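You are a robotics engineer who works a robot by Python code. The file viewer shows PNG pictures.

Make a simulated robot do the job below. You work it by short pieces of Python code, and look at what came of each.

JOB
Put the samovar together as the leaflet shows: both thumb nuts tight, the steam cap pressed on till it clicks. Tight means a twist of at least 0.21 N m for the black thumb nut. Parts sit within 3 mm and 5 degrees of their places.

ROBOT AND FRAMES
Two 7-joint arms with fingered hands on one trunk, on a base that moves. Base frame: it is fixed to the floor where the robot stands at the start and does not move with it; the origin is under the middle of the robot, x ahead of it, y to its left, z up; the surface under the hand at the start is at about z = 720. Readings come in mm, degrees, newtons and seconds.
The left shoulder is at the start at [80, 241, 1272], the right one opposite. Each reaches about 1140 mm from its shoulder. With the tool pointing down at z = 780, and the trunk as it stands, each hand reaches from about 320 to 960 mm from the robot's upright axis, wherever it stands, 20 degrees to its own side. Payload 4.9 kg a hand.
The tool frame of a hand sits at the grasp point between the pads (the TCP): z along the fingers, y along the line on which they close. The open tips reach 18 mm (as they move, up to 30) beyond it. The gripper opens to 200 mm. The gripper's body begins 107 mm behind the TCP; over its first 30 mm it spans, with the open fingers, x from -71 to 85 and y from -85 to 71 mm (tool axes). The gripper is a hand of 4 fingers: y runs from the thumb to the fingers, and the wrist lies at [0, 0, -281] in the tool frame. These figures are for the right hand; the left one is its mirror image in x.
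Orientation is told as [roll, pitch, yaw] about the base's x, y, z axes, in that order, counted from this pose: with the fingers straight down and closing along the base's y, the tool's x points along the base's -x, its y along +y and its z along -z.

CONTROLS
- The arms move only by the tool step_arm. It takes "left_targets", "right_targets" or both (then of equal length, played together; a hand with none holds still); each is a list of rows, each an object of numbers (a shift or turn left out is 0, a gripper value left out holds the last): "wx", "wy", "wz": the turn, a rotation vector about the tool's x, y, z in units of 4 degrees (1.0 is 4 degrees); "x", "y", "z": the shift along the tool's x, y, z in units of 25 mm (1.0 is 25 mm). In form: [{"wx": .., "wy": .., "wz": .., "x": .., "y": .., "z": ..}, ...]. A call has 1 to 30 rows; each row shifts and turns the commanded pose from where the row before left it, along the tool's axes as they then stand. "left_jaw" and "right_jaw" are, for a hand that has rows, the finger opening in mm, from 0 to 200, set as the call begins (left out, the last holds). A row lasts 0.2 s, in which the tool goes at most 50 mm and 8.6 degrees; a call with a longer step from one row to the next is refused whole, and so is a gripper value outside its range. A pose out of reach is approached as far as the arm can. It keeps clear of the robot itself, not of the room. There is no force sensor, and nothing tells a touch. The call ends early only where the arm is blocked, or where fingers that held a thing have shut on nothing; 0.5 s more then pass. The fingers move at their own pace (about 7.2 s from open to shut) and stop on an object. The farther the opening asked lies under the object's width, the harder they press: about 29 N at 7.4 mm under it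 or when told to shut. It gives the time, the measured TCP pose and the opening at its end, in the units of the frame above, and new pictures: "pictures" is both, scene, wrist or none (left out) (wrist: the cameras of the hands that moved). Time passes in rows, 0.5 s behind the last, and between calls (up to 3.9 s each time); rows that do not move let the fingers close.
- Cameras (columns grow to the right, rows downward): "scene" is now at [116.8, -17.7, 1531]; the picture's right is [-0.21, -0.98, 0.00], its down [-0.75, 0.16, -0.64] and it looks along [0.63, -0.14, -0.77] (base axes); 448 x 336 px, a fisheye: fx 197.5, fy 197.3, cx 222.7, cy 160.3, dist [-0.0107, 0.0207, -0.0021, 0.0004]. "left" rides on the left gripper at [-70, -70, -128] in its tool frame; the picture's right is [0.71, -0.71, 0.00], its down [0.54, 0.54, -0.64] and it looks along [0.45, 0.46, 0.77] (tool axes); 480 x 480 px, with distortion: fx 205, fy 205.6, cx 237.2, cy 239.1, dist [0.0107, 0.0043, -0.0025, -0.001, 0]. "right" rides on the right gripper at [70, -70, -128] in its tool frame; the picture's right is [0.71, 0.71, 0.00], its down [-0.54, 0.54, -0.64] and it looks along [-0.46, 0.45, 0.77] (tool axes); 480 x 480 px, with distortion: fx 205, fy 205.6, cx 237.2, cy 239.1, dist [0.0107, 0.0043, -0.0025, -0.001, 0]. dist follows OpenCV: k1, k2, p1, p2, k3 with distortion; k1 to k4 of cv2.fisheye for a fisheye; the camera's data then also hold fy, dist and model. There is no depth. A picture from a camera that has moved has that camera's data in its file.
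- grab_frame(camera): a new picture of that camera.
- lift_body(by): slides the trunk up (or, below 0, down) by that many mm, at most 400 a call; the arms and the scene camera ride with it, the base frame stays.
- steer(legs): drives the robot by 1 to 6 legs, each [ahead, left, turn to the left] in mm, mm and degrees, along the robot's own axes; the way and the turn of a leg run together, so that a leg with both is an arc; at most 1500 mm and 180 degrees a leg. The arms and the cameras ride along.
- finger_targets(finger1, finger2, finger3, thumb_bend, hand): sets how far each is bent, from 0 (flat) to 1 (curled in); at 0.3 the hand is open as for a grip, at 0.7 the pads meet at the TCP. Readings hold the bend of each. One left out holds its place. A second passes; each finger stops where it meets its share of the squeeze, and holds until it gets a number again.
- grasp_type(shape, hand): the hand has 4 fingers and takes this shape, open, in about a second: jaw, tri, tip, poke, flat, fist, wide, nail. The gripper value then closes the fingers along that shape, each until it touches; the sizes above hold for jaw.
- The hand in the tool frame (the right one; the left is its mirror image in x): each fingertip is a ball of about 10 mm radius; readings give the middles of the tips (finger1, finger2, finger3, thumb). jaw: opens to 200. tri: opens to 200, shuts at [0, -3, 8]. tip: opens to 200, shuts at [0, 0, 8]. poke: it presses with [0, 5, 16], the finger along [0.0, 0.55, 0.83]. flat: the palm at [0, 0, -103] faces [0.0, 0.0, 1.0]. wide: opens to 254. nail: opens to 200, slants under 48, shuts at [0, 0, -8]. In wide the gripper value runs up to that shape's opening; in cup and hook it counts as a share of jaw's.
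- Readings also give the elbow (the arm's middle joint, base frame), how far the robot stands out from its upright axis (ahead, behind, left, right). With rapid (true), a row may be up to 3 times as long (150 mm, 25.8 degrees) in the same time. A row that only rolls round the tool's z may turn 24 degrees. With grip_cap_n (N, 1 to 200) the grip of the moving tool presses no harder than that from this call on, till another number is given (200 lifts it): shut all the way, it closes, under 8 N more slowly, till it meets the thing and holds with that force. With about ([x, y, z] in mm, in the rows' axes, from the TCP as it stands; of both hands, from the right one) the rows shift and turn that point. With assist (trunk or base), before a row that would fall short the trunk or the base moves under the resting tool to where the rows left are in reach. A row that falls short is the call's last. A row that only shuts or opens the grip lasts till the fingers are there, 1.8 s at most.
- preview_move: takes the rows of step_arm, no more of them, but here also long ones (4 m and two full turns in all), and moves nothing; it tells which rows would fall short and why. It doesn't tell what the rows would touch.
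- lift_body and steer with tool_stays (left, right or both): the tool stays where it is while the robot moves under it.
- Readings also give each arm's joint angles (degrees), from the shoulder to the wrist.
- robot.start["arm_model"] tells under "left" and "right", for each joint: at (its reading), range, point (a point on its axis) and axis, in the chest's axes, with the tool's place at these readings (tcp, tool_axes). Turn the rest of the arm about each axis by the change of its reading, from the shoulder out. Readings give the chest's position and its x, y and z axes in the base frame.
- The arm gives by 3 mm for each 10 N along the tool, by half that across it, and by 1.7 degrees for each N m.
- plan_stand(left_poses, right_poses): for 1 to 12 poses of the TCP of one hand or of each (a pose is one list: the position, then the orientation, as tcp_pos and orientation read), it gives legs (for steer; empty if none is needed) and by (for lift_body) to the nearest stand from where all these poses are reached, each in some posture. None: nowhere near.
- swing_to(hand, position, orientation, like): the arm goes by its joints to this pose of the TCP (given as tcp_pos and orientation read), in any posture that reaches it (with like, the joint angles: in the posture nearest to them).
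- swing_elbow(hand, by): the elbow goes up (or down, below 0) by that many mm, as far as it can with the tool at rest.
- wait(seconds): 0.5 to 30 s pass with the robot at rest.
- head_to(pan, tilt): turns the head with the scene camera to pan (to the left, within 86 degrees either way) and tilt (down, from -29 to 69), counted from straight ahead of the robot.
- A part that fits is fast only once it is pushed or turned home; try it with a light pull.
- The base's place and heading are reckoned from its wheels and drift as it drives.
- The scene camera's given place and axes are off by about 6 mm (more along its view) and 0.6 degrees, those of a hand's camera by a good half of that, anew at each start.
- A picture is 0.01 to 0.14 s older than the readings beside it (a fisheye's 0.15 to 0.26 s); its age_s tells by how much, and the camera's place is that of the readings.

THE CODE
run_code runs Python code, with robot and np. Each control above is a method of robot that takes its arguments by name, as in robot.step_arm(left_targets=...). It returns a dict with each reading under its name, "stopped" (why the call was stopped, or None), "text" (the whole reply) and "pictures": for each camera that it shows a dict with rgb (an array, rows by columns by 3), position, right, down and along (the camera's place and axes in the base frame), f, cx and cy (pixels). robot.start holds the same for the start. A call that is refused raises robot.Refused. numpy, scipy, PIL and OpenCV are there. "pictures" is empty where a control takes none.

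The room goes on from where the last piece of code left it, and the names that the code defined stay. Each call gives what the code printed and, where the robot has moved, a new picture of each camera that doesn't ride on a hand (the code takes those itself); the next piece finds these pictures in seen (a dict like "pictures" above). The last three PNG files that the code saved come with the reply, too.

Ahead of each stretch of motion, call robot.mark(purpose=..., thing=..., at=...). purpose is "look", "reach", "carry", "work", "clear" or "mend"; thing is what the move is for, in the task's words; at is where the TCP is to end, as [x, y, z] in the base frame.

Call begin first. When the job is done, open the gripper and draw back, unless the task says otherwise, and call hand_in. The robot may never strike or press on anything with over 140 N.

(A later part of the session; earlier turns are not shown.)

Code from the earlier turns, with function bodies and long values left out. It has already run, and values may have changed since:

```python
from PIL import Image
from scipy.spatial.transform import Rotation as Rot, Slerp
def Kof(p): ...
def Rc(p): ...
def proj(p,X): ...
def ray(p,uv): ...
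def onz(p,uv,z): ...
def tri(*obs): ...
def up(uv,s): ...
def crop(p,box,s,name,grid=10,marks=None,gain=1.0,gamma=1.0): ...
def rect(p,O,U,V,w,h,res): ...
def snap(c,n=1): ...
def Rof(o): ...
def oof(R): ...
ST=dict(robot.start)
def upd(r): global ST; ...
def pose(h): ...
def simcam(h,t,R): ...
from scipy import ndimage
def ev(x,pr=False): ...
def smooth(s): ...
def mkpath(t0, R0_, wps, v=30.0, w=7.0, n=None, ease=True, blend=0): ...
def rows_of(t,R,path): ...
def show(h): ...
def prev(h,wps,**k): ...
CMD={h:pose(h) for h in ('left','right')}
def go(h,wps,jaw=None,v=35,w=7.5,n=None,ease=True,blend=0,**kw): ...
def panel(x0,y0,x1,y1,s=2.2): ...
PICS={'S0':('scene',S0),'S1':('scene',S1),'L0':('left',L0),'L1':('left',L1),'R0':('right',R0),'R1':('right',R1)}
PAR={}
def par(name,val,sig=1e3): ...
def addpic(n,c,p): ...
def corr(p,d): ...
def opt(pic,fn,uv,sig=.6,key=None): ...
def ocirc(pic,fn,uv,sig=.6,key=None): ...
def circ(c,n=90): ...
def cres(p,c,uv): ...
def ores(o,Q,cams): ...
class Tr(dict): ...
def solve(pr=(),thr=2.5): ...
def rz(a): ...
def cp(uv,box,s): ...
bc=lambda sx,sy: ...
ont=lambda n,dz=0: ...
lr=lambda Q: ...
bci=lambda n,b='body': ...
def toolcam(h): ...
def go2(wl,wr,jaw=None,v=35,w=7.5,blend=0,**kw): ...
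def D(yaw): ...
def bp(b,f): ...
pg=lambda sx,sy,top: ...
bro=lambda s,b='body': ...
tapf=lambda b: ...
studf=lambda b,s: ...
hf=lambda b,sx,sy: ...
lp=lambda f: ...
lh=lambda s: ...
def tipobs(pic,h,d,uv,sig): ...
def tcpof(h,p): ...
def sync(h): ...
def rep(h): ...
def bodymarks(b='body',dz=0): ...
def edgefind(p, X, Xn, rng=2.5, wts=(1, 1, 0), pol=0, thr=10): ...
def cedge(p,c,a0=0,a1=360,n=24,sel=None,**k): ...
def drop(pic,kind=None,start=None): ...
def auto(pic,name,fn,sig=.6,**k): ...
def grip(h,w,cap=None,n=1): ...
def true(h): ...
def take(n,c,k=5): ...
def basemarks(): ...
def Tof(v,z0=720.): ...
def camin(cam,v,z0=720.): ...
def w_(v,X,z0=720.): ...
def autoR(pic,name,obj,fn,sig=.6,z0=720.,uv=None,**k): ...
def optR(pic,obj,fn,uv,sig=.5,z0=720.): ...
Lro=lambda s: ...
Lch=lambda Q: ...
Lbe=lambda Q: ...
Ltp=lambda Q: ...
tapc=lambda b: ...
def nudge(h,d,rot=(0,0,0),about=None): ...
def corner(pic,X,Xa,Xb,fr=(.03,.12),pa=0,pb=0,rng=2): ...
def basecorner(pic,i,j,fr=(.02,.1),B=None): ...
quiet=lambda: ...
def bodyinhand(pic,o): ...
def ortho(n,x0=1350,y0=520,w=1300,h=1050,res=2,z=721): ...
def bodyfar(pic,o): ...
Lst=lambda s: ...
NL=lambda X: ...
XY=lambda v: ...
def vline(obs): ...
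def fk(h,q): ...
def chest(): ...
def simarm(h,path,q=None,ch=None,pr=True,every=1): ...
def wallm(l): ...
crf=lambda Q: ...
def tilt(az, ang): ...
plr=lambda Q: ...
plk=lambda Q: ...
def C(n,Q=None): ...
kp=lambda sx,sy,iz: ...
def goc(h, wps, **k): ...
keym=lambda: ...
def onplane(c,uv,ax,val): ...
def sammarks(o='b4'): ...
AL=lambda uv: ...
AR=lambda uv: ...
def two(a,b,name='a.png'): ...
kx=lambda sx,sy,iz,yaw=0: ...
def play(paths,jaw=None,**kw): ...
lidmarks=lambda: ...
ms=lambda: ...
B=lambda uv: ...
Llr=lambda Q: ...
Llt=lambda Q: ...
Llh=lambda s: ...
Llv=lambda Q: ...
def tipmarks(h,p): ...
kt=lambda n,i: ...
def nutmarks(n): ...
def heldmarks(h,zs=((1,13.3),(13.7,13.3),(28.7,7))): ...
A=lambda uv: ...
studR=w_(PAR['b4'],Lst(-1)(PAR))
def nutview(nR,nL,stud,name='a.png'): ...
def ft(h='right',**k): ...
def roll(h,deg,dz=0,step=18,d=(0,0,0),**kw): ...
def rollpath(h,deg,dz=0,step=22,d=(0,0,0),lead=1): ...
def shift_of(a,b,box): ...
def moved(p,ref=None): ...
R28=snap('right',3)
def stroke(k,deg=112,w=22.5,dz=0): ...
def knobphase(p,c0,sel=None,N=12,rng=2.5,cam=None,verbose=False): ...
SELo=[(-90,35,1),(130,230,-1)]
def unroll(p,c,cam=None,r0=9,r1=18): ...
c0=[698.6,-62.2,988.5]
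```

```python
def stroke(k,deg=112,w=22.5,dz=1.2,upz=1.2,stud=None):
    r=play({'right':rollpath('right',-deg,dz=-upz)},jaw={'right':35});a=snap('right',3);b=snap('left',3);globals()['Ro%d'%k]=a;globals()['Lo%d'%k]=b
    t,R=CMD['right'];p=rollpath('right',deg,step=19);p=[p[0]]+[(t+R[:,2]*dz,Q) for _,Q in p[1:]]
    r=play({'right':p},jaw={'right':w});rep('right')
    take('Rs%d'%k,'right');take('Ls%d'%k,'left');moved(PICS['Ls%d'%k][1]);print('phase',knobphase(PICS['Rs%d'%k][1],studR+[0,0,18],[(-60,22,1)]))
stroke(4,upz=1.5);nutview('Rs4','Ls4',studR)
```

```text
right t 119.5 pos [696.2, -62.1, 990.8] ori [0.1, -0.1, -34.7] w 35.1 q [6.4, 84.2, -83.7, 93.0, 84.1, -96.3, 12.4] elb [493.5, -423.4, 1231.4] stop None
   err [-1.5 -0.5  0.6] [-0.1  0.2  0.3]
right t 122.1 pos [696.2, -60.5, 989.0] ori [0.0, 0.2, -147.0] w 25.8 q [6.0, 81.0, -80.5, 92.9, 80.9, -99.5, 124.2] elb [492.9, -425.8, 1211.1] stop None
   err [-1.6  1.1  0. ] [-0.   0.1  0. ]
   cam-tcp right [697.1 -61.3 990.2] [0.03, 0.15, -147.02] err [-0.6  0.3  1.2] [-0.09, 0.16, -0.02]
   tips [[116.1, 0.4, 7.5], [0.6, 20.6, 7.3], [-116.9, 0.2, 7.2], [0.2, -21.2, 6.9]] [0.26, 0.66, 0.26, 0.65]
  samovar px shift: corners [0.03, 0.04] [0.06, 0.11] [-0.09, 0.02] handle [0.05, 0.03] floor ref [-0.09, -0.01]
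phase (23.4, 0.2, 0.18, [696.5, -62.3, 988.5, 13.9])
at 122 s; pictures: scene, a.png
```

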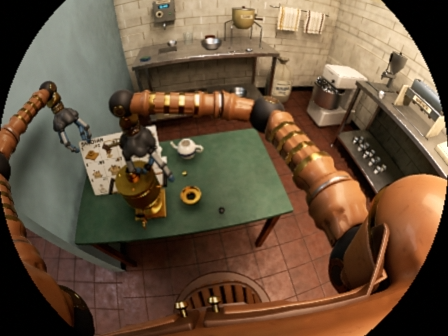

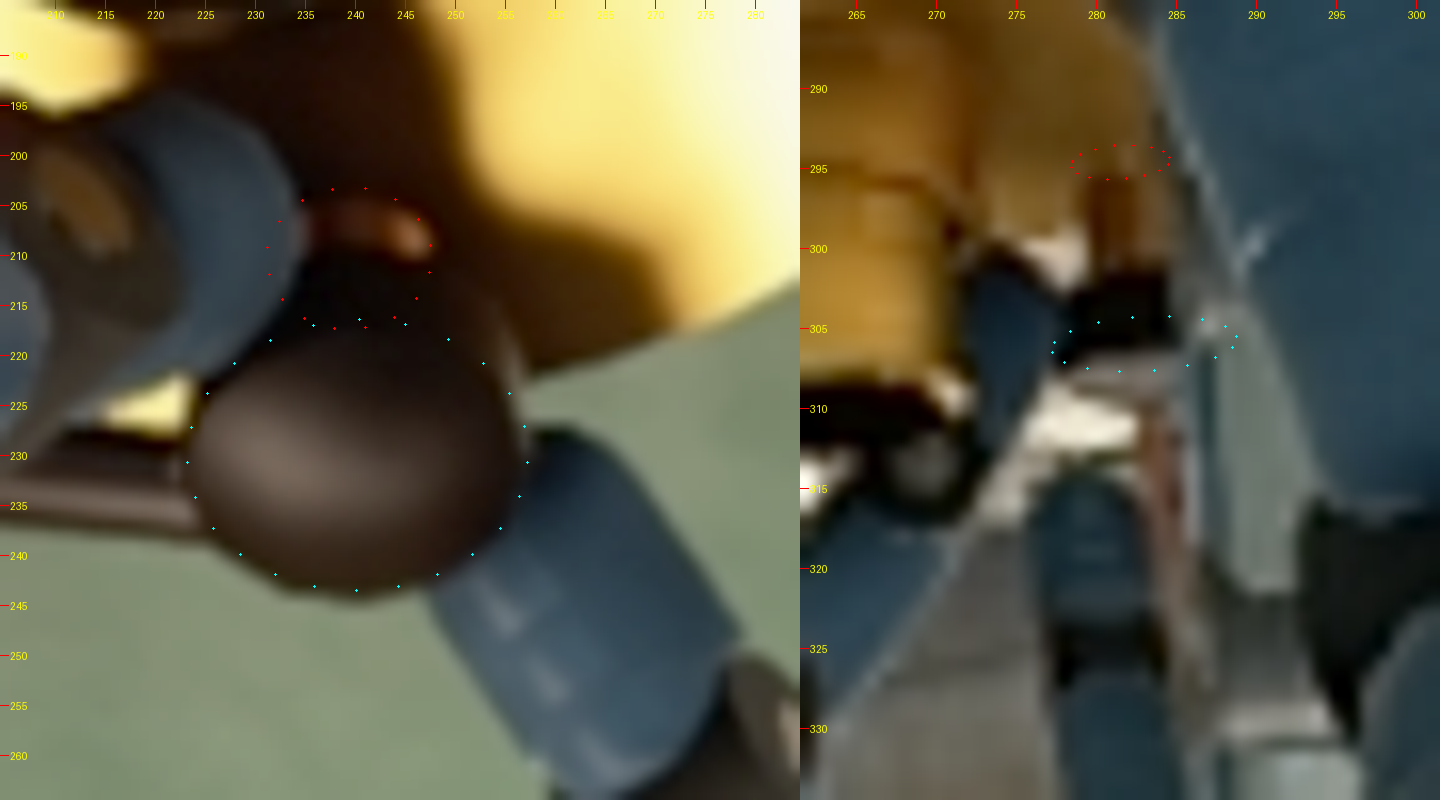

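```python
def vedge(p,u0,u1,v0,v1,pol):
    g=(p['rgb'][v0-3:v1+4,u0:u1+1].astype(float)/255).mean((1,2));s=np.arange(3,v1-v0+3,.02);f=lambda s:ndimage.map_coordinates(g,[s],order=3)
    d=(f(s+.6)-f(s-.6))*pol;w=np.clip(d-d.max()*.4,0,None);return round(float((s*w).sum()/w.sum()+v0-3),2)
for n in('L31','L33','Ls3','Ls4'):
    p=PICS[n][1];print(n,vedge(p,281,283,299,304,-1),vedge(p,280,283,304,308,1),vedge(p,279,281,309,312,1),'chim',vedge(p,259,264,306,311,-1),'collar',vedge(p,258,265,283,289,-1))
Image.fromarray(np.hstack([np.array(crop(p,(268,288,292,318),14,None,grid=5,gamma=.7)) for p in(L28,L31,L33,Ls4)])).save('b.png')
```

```text
L31 301.54 307.25 310.22 chim 307.66 collar 285.25
L33 301.58 307.3 310.22 chim 308.09 collar 285.36
Ls3 301.51 307.19 310.17 chim 308.24 collar 285.36
Ls4 301.16 306.94 309.86 chim 307.99 collar 285.35
at 122 s; pictures: b.png
```

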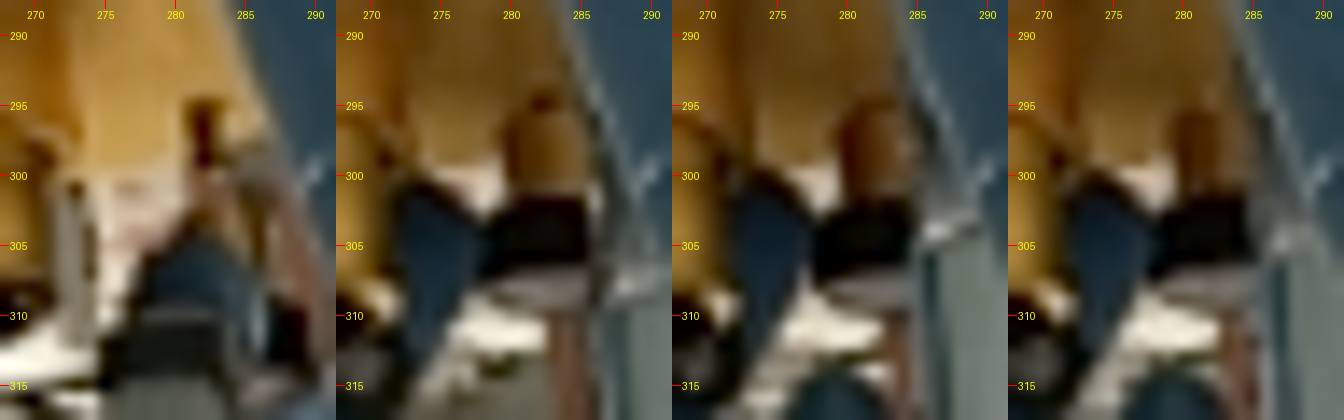

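```python
def hR(p): c=vedge(p,258,265,283,289,-1);print('height px',np.round([vedge(p,281,283,298,304,-1)-c,vedge(p,280,283,304,308,1)-c,vedge(p,279,281,308,312,1)-c],2).tolist())
stroke(5,upz=1.,dz=1.5);nutview('Rs5','Ls5',studR);hR(Ls4);hR(Ls5)
```

```text
right t 125.0 pos [696.1, -61.5, 990.7] ori [0.3, 0.0, -34.7] w 35.5 q [6.5, 84.2, -83.7, 93.0, 84.1, -96.2, 12.5] elb [493.1, -430.5, 1231.4] stop None
   err [-1.6  0.1  0.7] [0.1 0.1 0.3]
right t 127.3 pos [697.2, -61.9, 987.7] ori [0.2, 0.0, -147.0] w 25.4 q [5.8, 80.6, -80.1, 92.9, 80.4, -100.1, 124.2] elb [493.6, -422.3, 1204.9] stop None
   err [-0.6 -0.3 -0.8] [-0.3  0.2 -0. ]
   cam-tcp right [696.9 -61.1 988.1] [0.17, 0.09, -147.01] err [-0.8  0.5 -0.4] [-0.24, 0.14, -0.01]
   tips [[121.5, 0.1, 4.1], [1.0, 20.3, 8.3], [-116.3, 0.3, 5.8], [-0.2, -20.5, 6.9]] [0.22, 0.66, 0.26, 0.65]
  samovar px shift: corners [-0.19, -0.15] [0.15, 0.19] [0.07, 0.08] handle [-0.06, 0.19] floor ref [-0.05, 0.06]
phase (5.1, 0.14, 0.08, [696.3, -61.3, 988.5, 13.2])
height px [15.81, 21.59, 24.51]
height px [15.39, 21.48, 24.46]
at 127 s; pictures: scene, a.png
```

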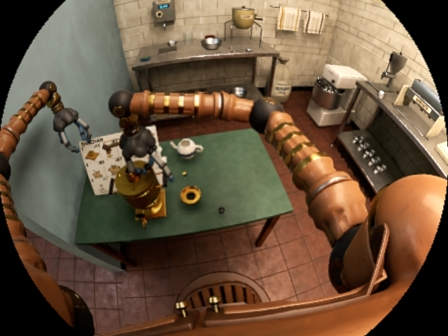

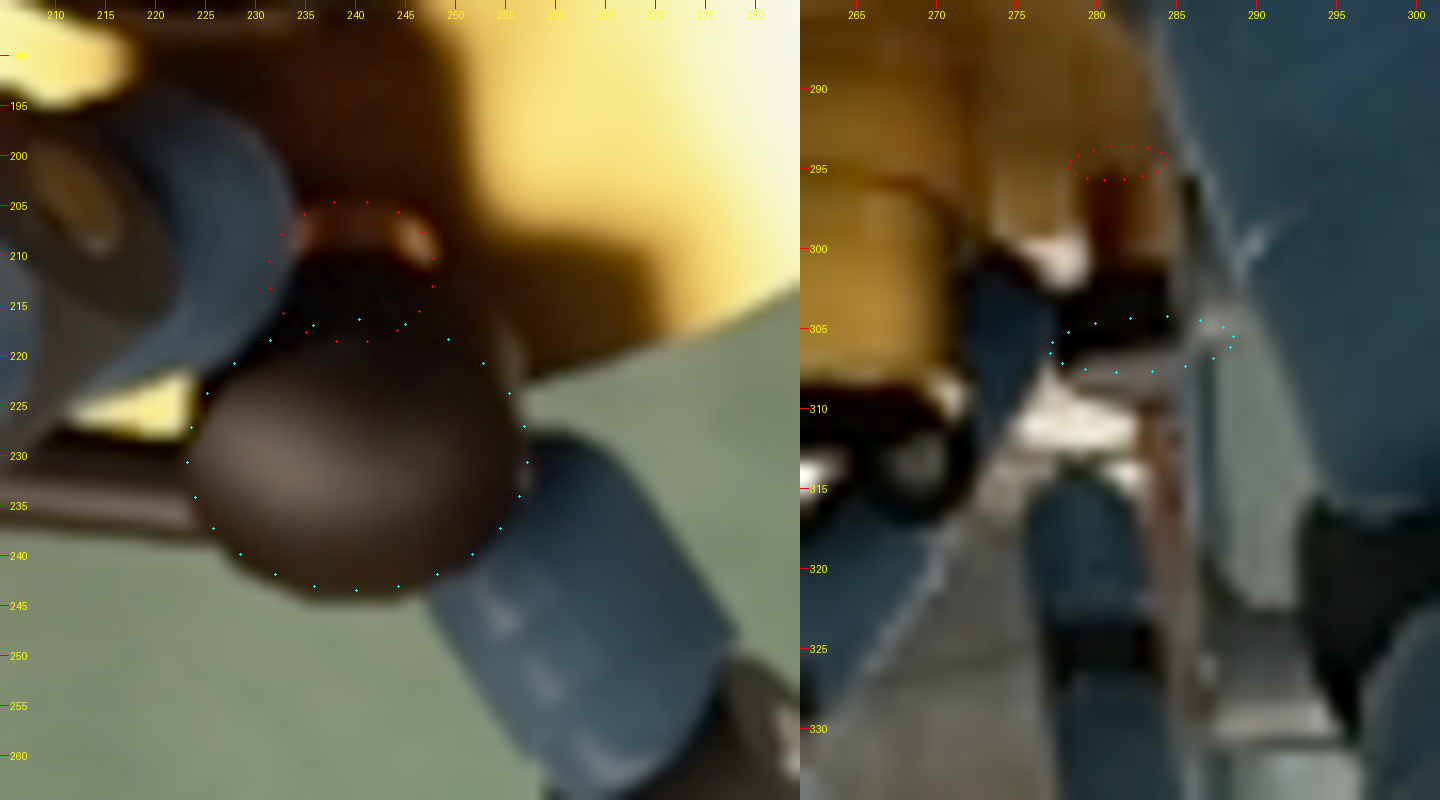

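```python
stroke(6,upz=1.2,dz=1.5);nutview('Rs6','Ls6',studR);hR(Ls6)
```

```text
right t 130.2 pos [697.5, -61.0, 990.0] ori [0.2, 0.0, -34.6] w 34.2 q [6.4, 84.1, -83.7, 92.9, 84.0, -96.2, 12.2] elb [496.7, -424.6, 1231.0] stop None
   err [-0.2  0.6  0.3] [0.  0.2 0.4]
right t 132.7 pos [696.6, -62.6, 988.8] ori [0.0, 0.3, -147.1] w 25.3 q [6.0, 80.8, -80.4, 93.1, 80.7, -99.6, 124.3] elb [492.4, -421.9, 1208.4] stop None
   err [-1.2 -1.   0.6] [ 0.   0.  -0.1]
   cam-tcp right [697.1 -62.  988.8] [0.02, 0.39, -147.09] err [-0.6 -0.3  0.6] [0.04, -0.03, -0.09]
   tips [[116.3, -0.4, 5.5], [-0.1, 20.7, 6.5], [-128.9, 0.4, -0.8], [-0.2, -21.0, 8.1]] [0.26, 0.66, 0.16, 0.65]
  samovar px shift: corners [0.03, 0.11] [0.04, 0.23] [-0.1, -0.02] handle [0.02, 0.03] floor ref [0.01, -0.13]
phase (16.3, 0.11, 0.18, [697.0, -61.3, 988.5, 14.0])
height px [15.37, 21.33, 24.23]
at 133 s; pictures: scene, a.png
```

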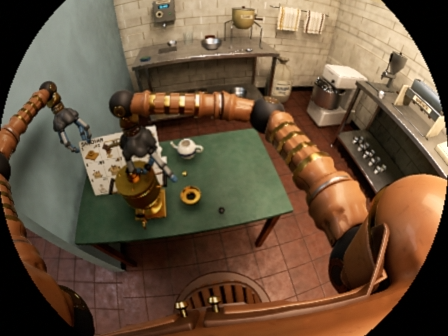

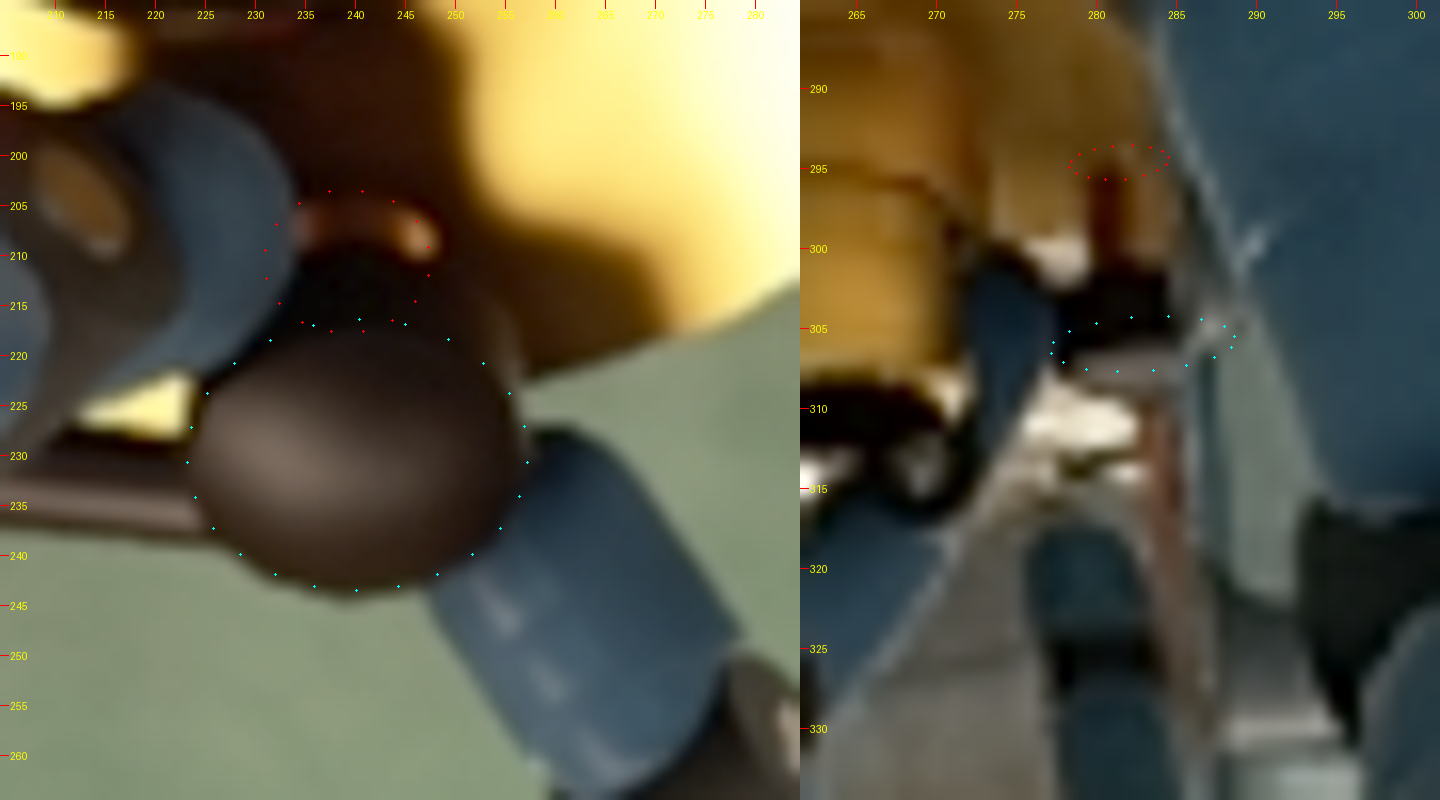

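```python
stroke(7,upz=1.2,dz=1.5);nutview('Rs7','Ls7',studR);hR(Ls7)
```

```text
right t 135.4 pos [696.2, -60.6, 990.1] ori [0.2, -0.2, -34.6] w 35.1 q [6.5, 84.4, -84.2, 93.1, 84.1, -95.8, 12.4] elb [495.1, -425.6, 1235.5] stop None
   err [-1.5  1.   0.7] [-0.1  0.   0.4]
right t 137.9 pos [697.3, -62.9, 988.7] ori [0.0, 0.4, -147.0] w 26.1 q [6.0, 80.6, -80.1, 93.0, 80.5, -99.9, 124.1] elb [493.4, -426.1, 1206.5] stop None
   err [-0.5 -1.3  0.8] [ 0.1 -0.   0. ]
   cam-tcp right [697.2 -62.  989.1] [0.02, 0.32, -146.97] err [-0.5 -0.4  1.2] [0.01, 0.01, 0.03]
   tips [[122.6, 0.3, 3.9], [1.2, 20.0, 7.6], [-116.1, 0.1, 5.6], [-0.7, -20.6, 7.2]] [0.19, 0.66, 0.26, 0.64]
  samovar px shift: corners [-0.01, -0.05] [-0.02, 0.03] [-0.15, -0.06] handle [-0.17, 0.01] floor ref [-0.04, -0.07]
phase (26.2, 0.19, 0.19, [696.9, -60.7, 988.5, 14.6])
height px [15.34, 21.28, 24.26]
at 138 s; pictures: scene, a.png
```

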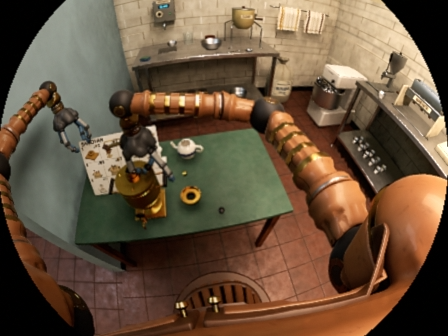

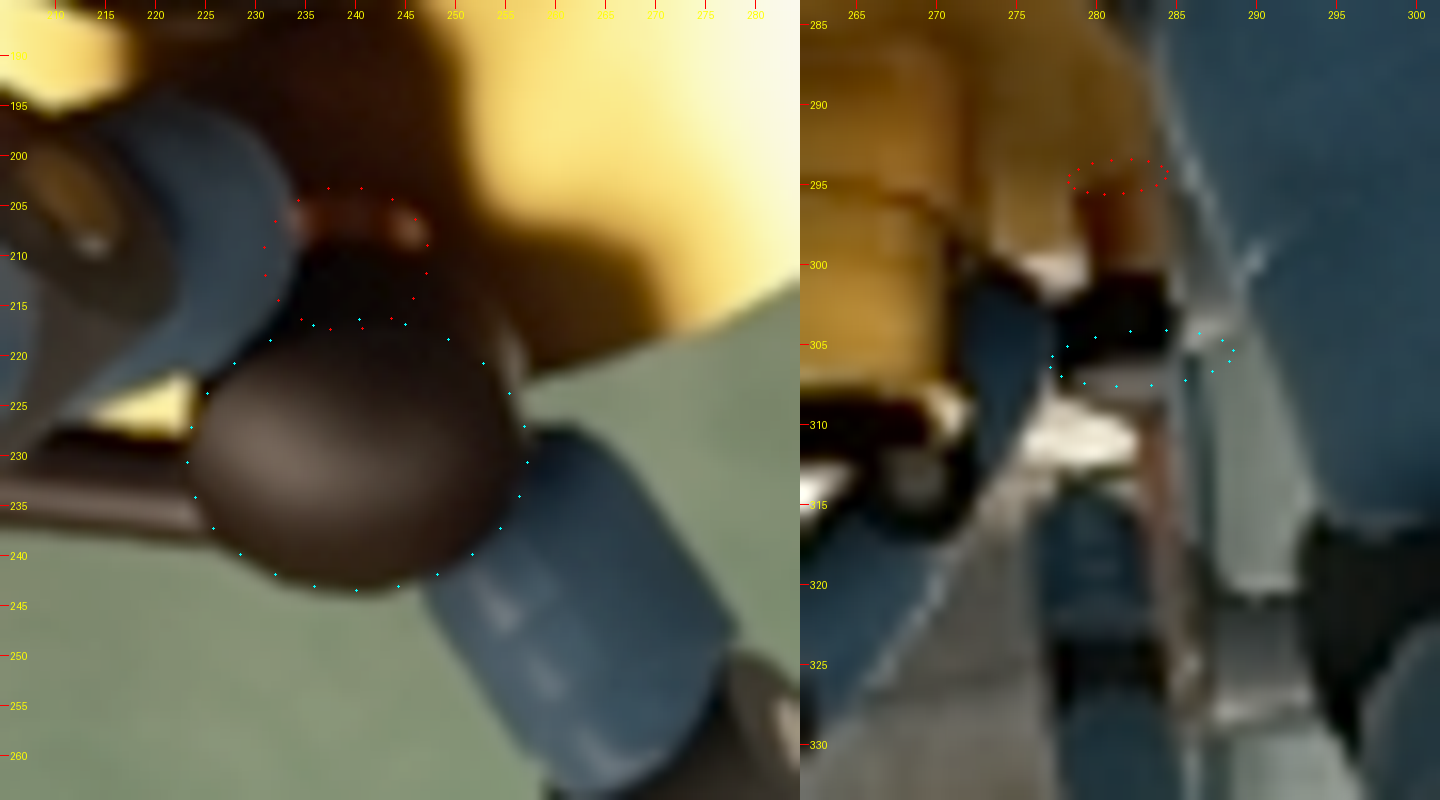

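```python
def lag():
    f=ST['right_fingertips'];t,R=true('right');e=np.degrees(Rot.from_matrix(R@CMD['right'][1].T).as_rotvec())[2]
    print('   LAG mm',round((f[1][0]-f[3][0])/2,2),'yaw err',round(e,2),f[1],f[3])
r=play({'right':rollpath('right',-112,dz=-.8)},jaw={'right':35});Ro8=snap('right',3)
r=play({'right':rollpath('right',45,dz=1.2,step=15)},jaw={'right':17});lag()
take('Rs8','right');take('Ls8','left');moved(Ls8)
print(knobphase(Ro8,studR+[0,0,17],[(-80,30,1)]),knobphase(Rs8,studR+[0,0,17],[(-80,18,1)]))
nutview('Rs8','Ls8',studR)
```

```text
right t 140.8 pos [696.6, -60.8, 988.5] ori [0.2, -0.1, -34.8] w 34.1 q [6.5, 84.6, -84.4, 92.9, 84.4, -95.6, 12.6] elb [493.7, -420.8, 1232.9] stop None
   err [-1.2  0.8 -0.2] [-0.   0.1  0.2]
right t 142.7 pos [696.4, -61.9, 987.6] ori [0.1, 0.0, -80.1] w 25.1 q [6.3, 82.7, -82.8, 92.9, 82.6, -97.4, 57.6] elb [492.9, -421.2, 1222.9] stop None
   err [-1.4 -0.3  0.1] [-0.1  0.2 -0.1]
   LAG mm 0.85 yaw err -0.09 [2.0, 19.7, 7.0] [0.3, -19.3, 6.7]
  samovar px shift: corners [0.07, 0.02] [0.02, 0.19] [-0.03, 0.12] handle [0.09, 0.27] floor ref [0.0, -0.18]
(27.5, 0.14, 0.08, [699.0, -61.3, 987.5, 13.0]) (13.4, 0.15, 0.04, [697.7, -62.8, 987.5, 13.4])
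at 143 s; pictures: scene, a.png
```

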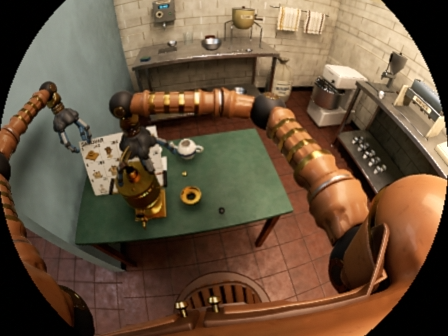

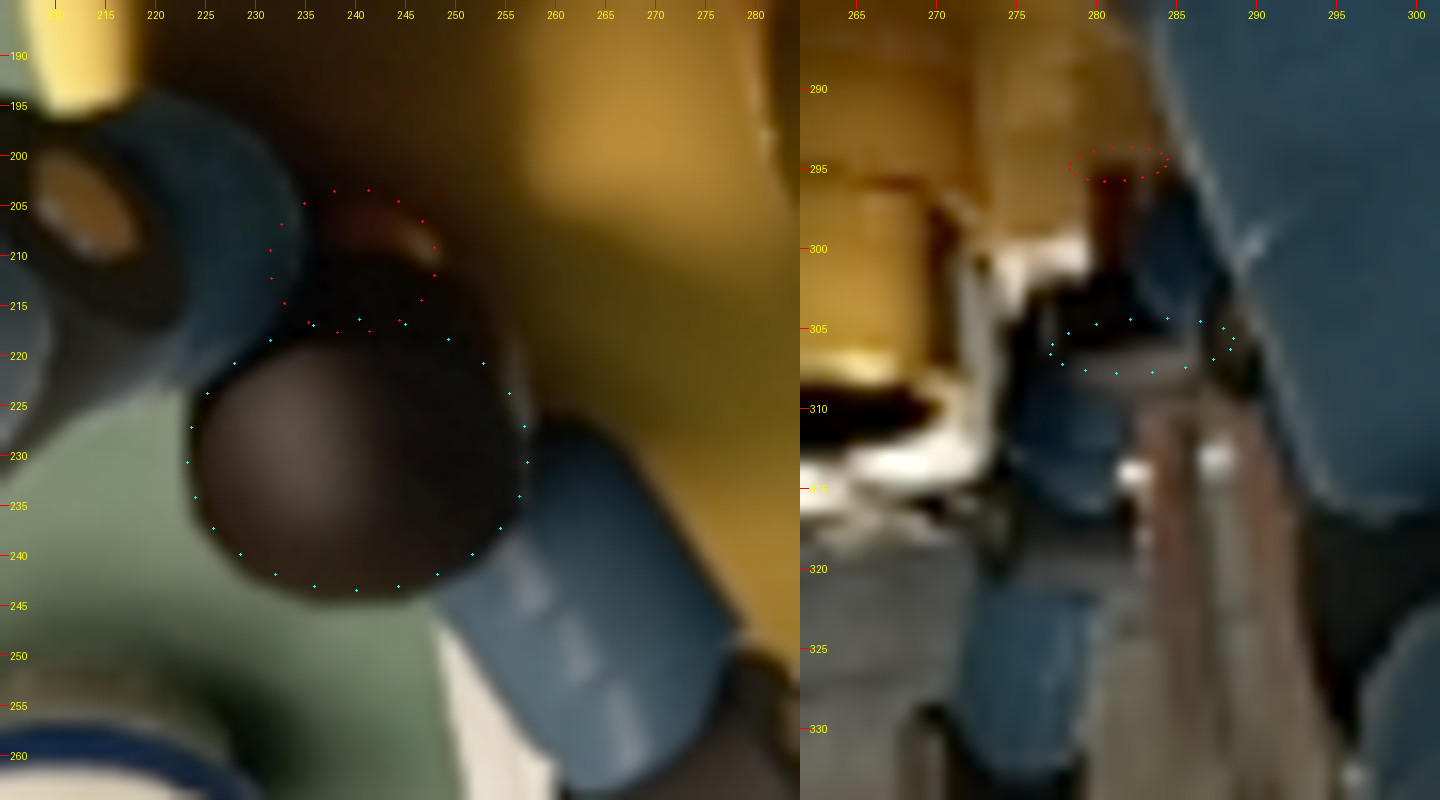

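```python
r=play({'right':rollpath('right',22,step=11,lead=0)});lag()
take('Rs9','right');take('Ls9','left');moved(Ls9)
print(knobphase(Rs9,studR+[0,0,17],[(-80,18,1)]))
nutview('Rs9','Ls9',studR)
```

```text
right t 143.6 pos [696.5, -61.5, 987.8] ori [0.2, 0.1, -102.0] w 24.6 q [6.3, 82.4, -82.2, 93.1, 82.3, -97.7, 79.5] elb [495.6, -426.1, 1217.6] stop None
   err [-1.3  0.1  0.3] [-0.1  0.1 -0. ]
   LAG mm 0.85 yaw err -0.02 [2.0, 19.7, 7.0] [0.3, -19.3, 6.7]
  samovar px shift: corners [0.2, -0.03] [0.03, 0.09] [-0.07, 0.11] handle [0.01, 0.22] floor ref [-0.05, 0.07]
(20.1, 0.17, 0.04, [696.8, -62.6, 987.5, 13.3])
at 144 s; pictures: scene, a.png
```

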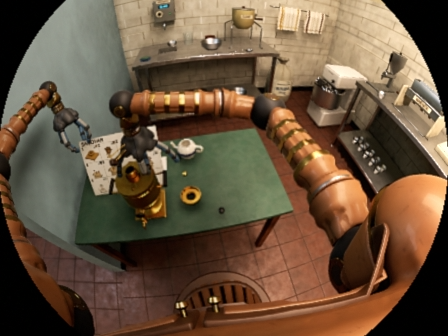

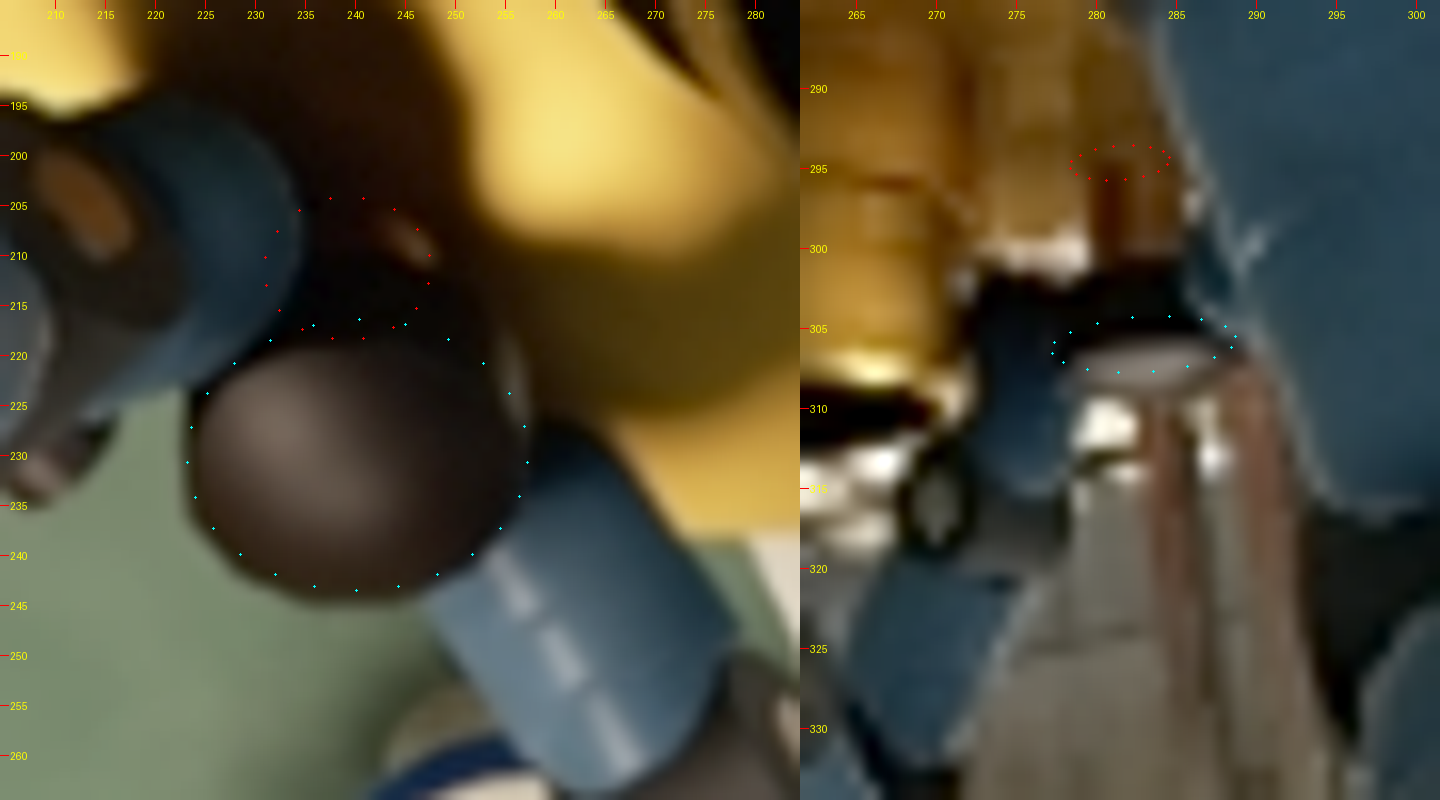

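```python
r=play({'right':rollpath('right',45,step=15,lead=0,dz=.2)});lag()
take('Rs10','right');take('Ls10','left');moved(Ls10);hR(Ls10)
print(knobphase(Rs10,studR+[0,0,17],[(-60,18,1)]))
nutview('Rs10','Ls10',studR)
```

```text
right t 144.8 pos [697.7, -61.2, 987.0] ori [0.1, 0.0, -147.0] w 24.7 q [5.8, 80.8, -80.5, 92.7, 80.7, -99.7, 124.2] elb [494.8, -422.5, 1208.1] stop None
   err [-0.1  0.4 -0.3] [-0.2  0.2 -0. ]
   LAG mm 0.85 yaw err -0.07 [2.0, 19.7, 7.0] [0.3, -19.3, 6.7]
  samovar px shift: corners [-0.06, -0.03] [0.12, 0.21] [-0.09, 0.01] handle [0.07, 0.08] floor ref [-0.05, -0.01]
height px [15.28, 21.1, 24.1]
(4.6, 0.12, 0.13, [697.5, -62.1, 987.5, 13.7])
at 145 s; pictures: scene, a.png
```

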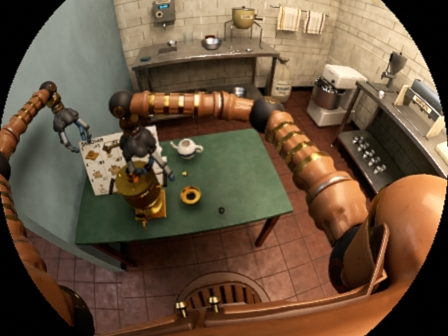

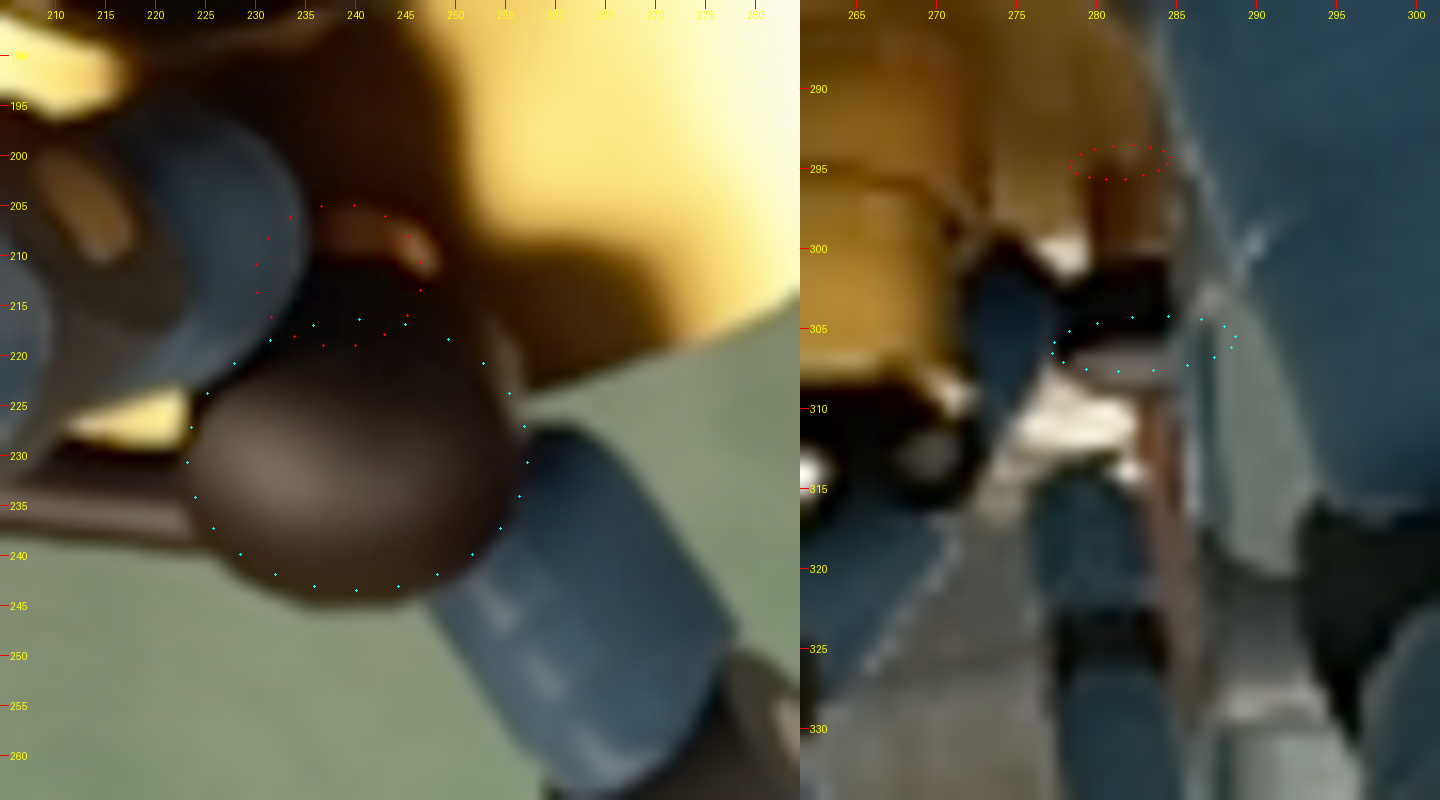

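```python
stroke(11,upz=1.5,dz=1.2,w=21.5);lag();nutview('Rs11','Ls11',studR);hR(Ls11)
```

```text
right t 147.4 pos [695.9, -62.5, 990.6] ori [0.3, -0.1, -34.6] w 34.2 q [6.6, 84.4, -84.0, 93.1, 84.2, -95.8, 12.3] elb [492.3, -427.0, 1232.5] stop None
   err [-1.9 -0.9  1.8] [0.  0.  0.4]
right t 149.9 pos [697.2, -63.4, 987.7] ori [0.1, 0.2, -147.4] w 26.4 q [6.0, 80.9, -80.6, 92.9, 80.8, -99.5, 124.6] elb [491.7, -422.0, 1207.1] stop None
   err [-0.6 -1.8  0.1] [-0.1  0.1 -0.4]
   cam-tcp right [697.6 -62.5 987.8] [0.12, 0.24, -147.38] err [-0.2 -0.8  0.2] [-0.12, 0.03, -0.38]
   tips [[116.9, 0.9, 6.7], [-0.7, 19.7, 6.5], [-115.7, -0.4, 5.9], [0.4, -20.3, 6.5]] [0.25, 0.66, 0.26, 0.65]
  samovar px shift: corners [0.09, -0.07] [-0.03, 0.16] [-0.06, -0.09] handle [-0.04, 0.05] floor ref [-0.06, -0.05]
phase (12.5, 0.15, 0.35, [697.8, -61.9, 988.5, 13.0])
   LAG mm -0.55 yaw err -0.38 [-0.7, 19.7, 6.5] [0.4, -20.3, 6.5]
height px [15.29, 21.0, 24.1]
at 150 s; pictures: scene, a.png
```

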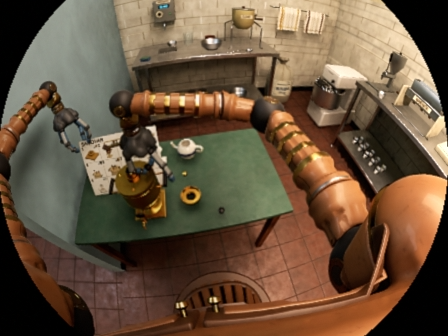

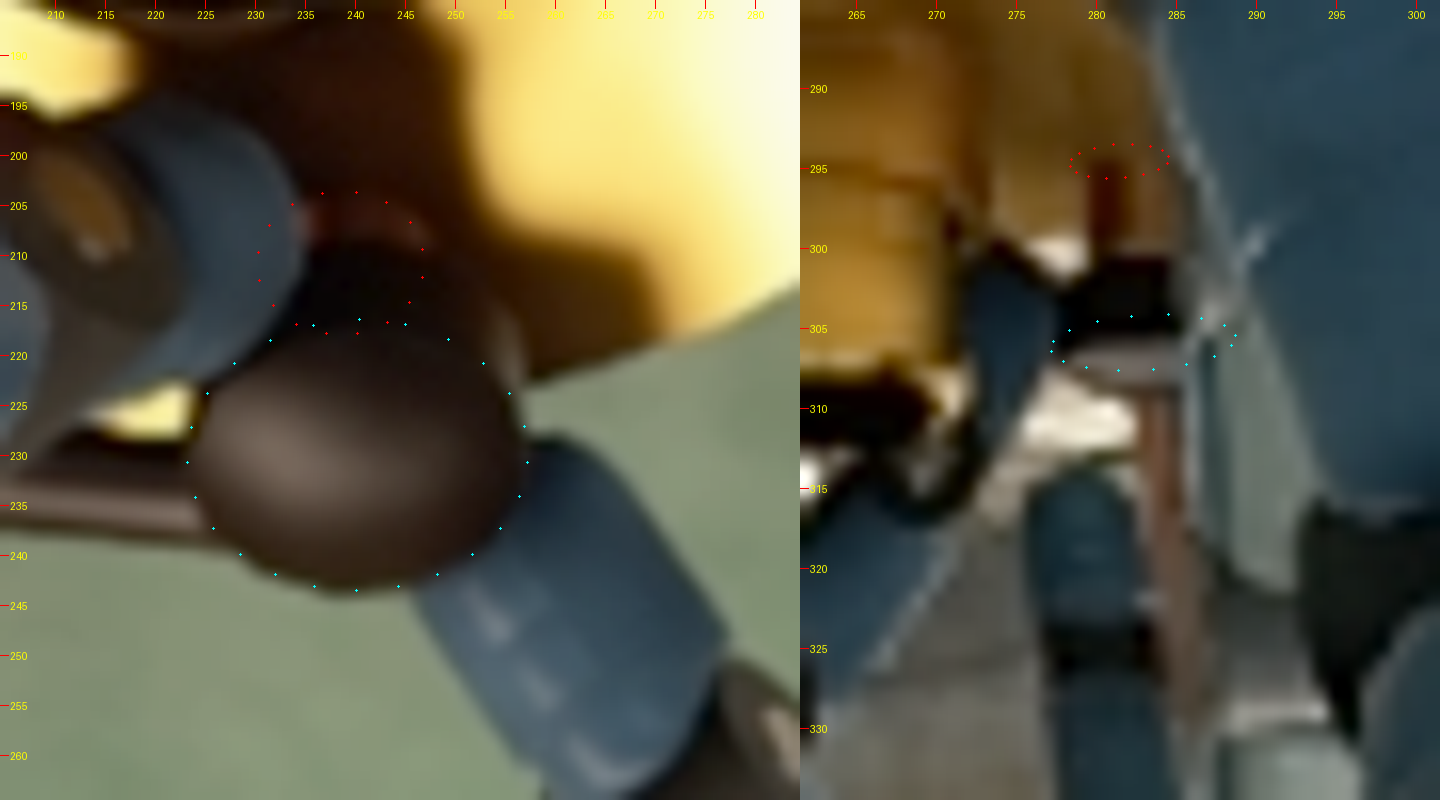

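```python
stroke(12,upz=.5,dz=1.2,w=21.5);lag();nutview('Rs12','Ls12',studR);hR(Ls12)
```

```text
right t 152.5 pos [698.0, -61.2, 988.9] ori [0.1, -0.1, -34.4] w 33.7 q [6.4, 84.6, -84.3, 92.8, 84.4, -95.7, 12.2] elb [495.9, -424.4, 1234.2] stop None
   err [0.2 0.4 0.8] [-0.1  0.2  0.6]
right t 154.9 pos [696.1, -61.7, 986.7] ori [0.0, 0.0, -147.0] w 26.9 q [6.0, 81.3, -81.0, 92.8, 81.3, -99.2, 124.3] elb [493.9, -420.2, 1211.4] stop None
   err [-1.7 -0.1 -0.2] [-0.1  0.3 -0. ]
   cam-tcp right [697.  -61.8 986.5] [-0.02, 0.02, -147.01] err [-0.8 -0.2 -0.4] [-0.12, 0.29, -0.01]
   tips [[120.8, 0.3, 3.9], [0.1, 19.2, 6.7], [-122.8, 0.0, 3.5], [-0.2, -21.4, 7.1]] [0.22, 0.67, 0.19, 0.65]
  samovar px shift: corners [0.05, 0.01] [-0.06, 0.16] [-0.02, 0.07] handle [0.1, 0.44] floor ref [-0.01, -0.0]
phase (20.9, 0.16, 0.23, [697.1, -59.9, 988.5, 13.8])
   LAG mm 0.15 yaw err -0.01 [0.1, 19.2, 6.7] [-0.2, -21.4, 7.1]
height px [15.18, 20.94, 23.93]
at 155 s; pictures: scene, a.png
```

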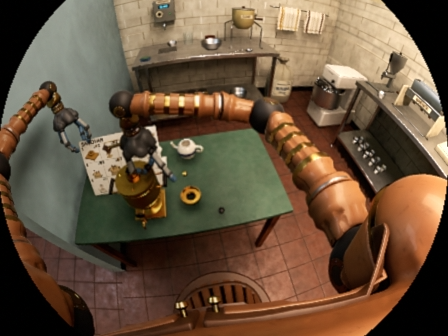

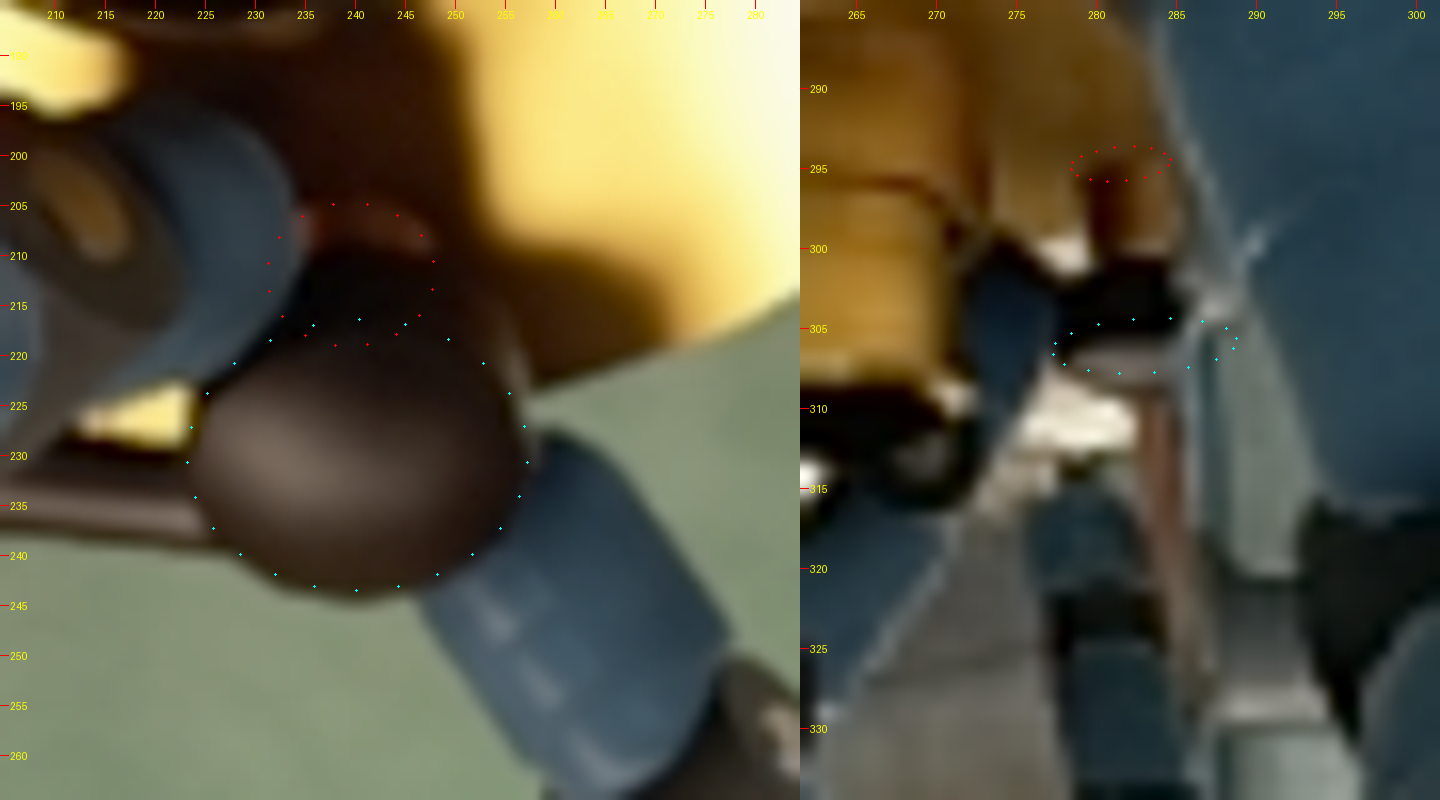

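```python
ph=20.9
for k in range(13,16):
    with quiet(): stroke(k,upz=1.0,dz=1.2,w=21.5)
    lag();p=PICS['Ls%d'%k][1];hR(p);moved(p)
    q=knobphase(PICS['Rs%d'%k][1],studR+[0,0,17],[(-60,18,1)]);dp=(q[0]-ph-8+15)%30-15;ph=q[0];print(k,q,'phase dev',round(dp,1),ST['right_tcp_pos'],ST['stopped'])
    f=ST['right_fingertips']
    if (f[1][0]-f[3][0])/2>1.3 or abs(dp)>5 or ST['stopped']: break
nutview('Rs%d'%k,'Ls%d'%k,studR)
```

```text
LAG mm 0.2 yaw err -0.01 [0.5, 20.2, 6.8] [0.1, -19.8, 6.6]
height px [14.48, 20.62, 23.43]
  samovar px shift: corners [-0.05, -0.15] [0.09, 0.08] [-0.05, -0.09] handle [0.03, 0.13] floor ref [-0.02, -0.11]
13 (3.2, 0.17, 0.36, [698.1, -61.2, 987.5, 14.1]) phase dev 4.3 [696.6, -62.5, 986.3] None
   LAG mm 0.15 yaw err -0.08 [0.2, 19.7, 7.2] [-0.1, -19.9, 7.3]
height px [14.74, 20.5, 23.41]
  samovar px shift: corners [0.13, 0.01] [0.03, 0.1] [-0.09, 0.0] handle [0.05, 0.26] floor ref [-0.09, 0.03]
14 (7.5, 0.09, 0.22, [697.1, -60.2, 987.5, 14.3]) phase dev -3.7 [696.6, -61.1, 985.7] None
   LAG mm 0.8 yaw err -0.06 [1.2, 21.1, 7.0] [-0.4, -20.2, 7.2]
height px [14.6, 20.42, 23.37]
  samovar px shift: corners [0.18, -0.01] [0.01, 0.16] [-0.04, 0.05] handle [-0.07, 0.4] floor ref [-0.0, -0.1]
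15 (21.2, 0.14, 0.17, [697.1, -60.7, 987.5, 14.0]) phase dev 5.7 [696.0, -61.6, 986.7] None
at 170 s; pictures: scene, a.png
```

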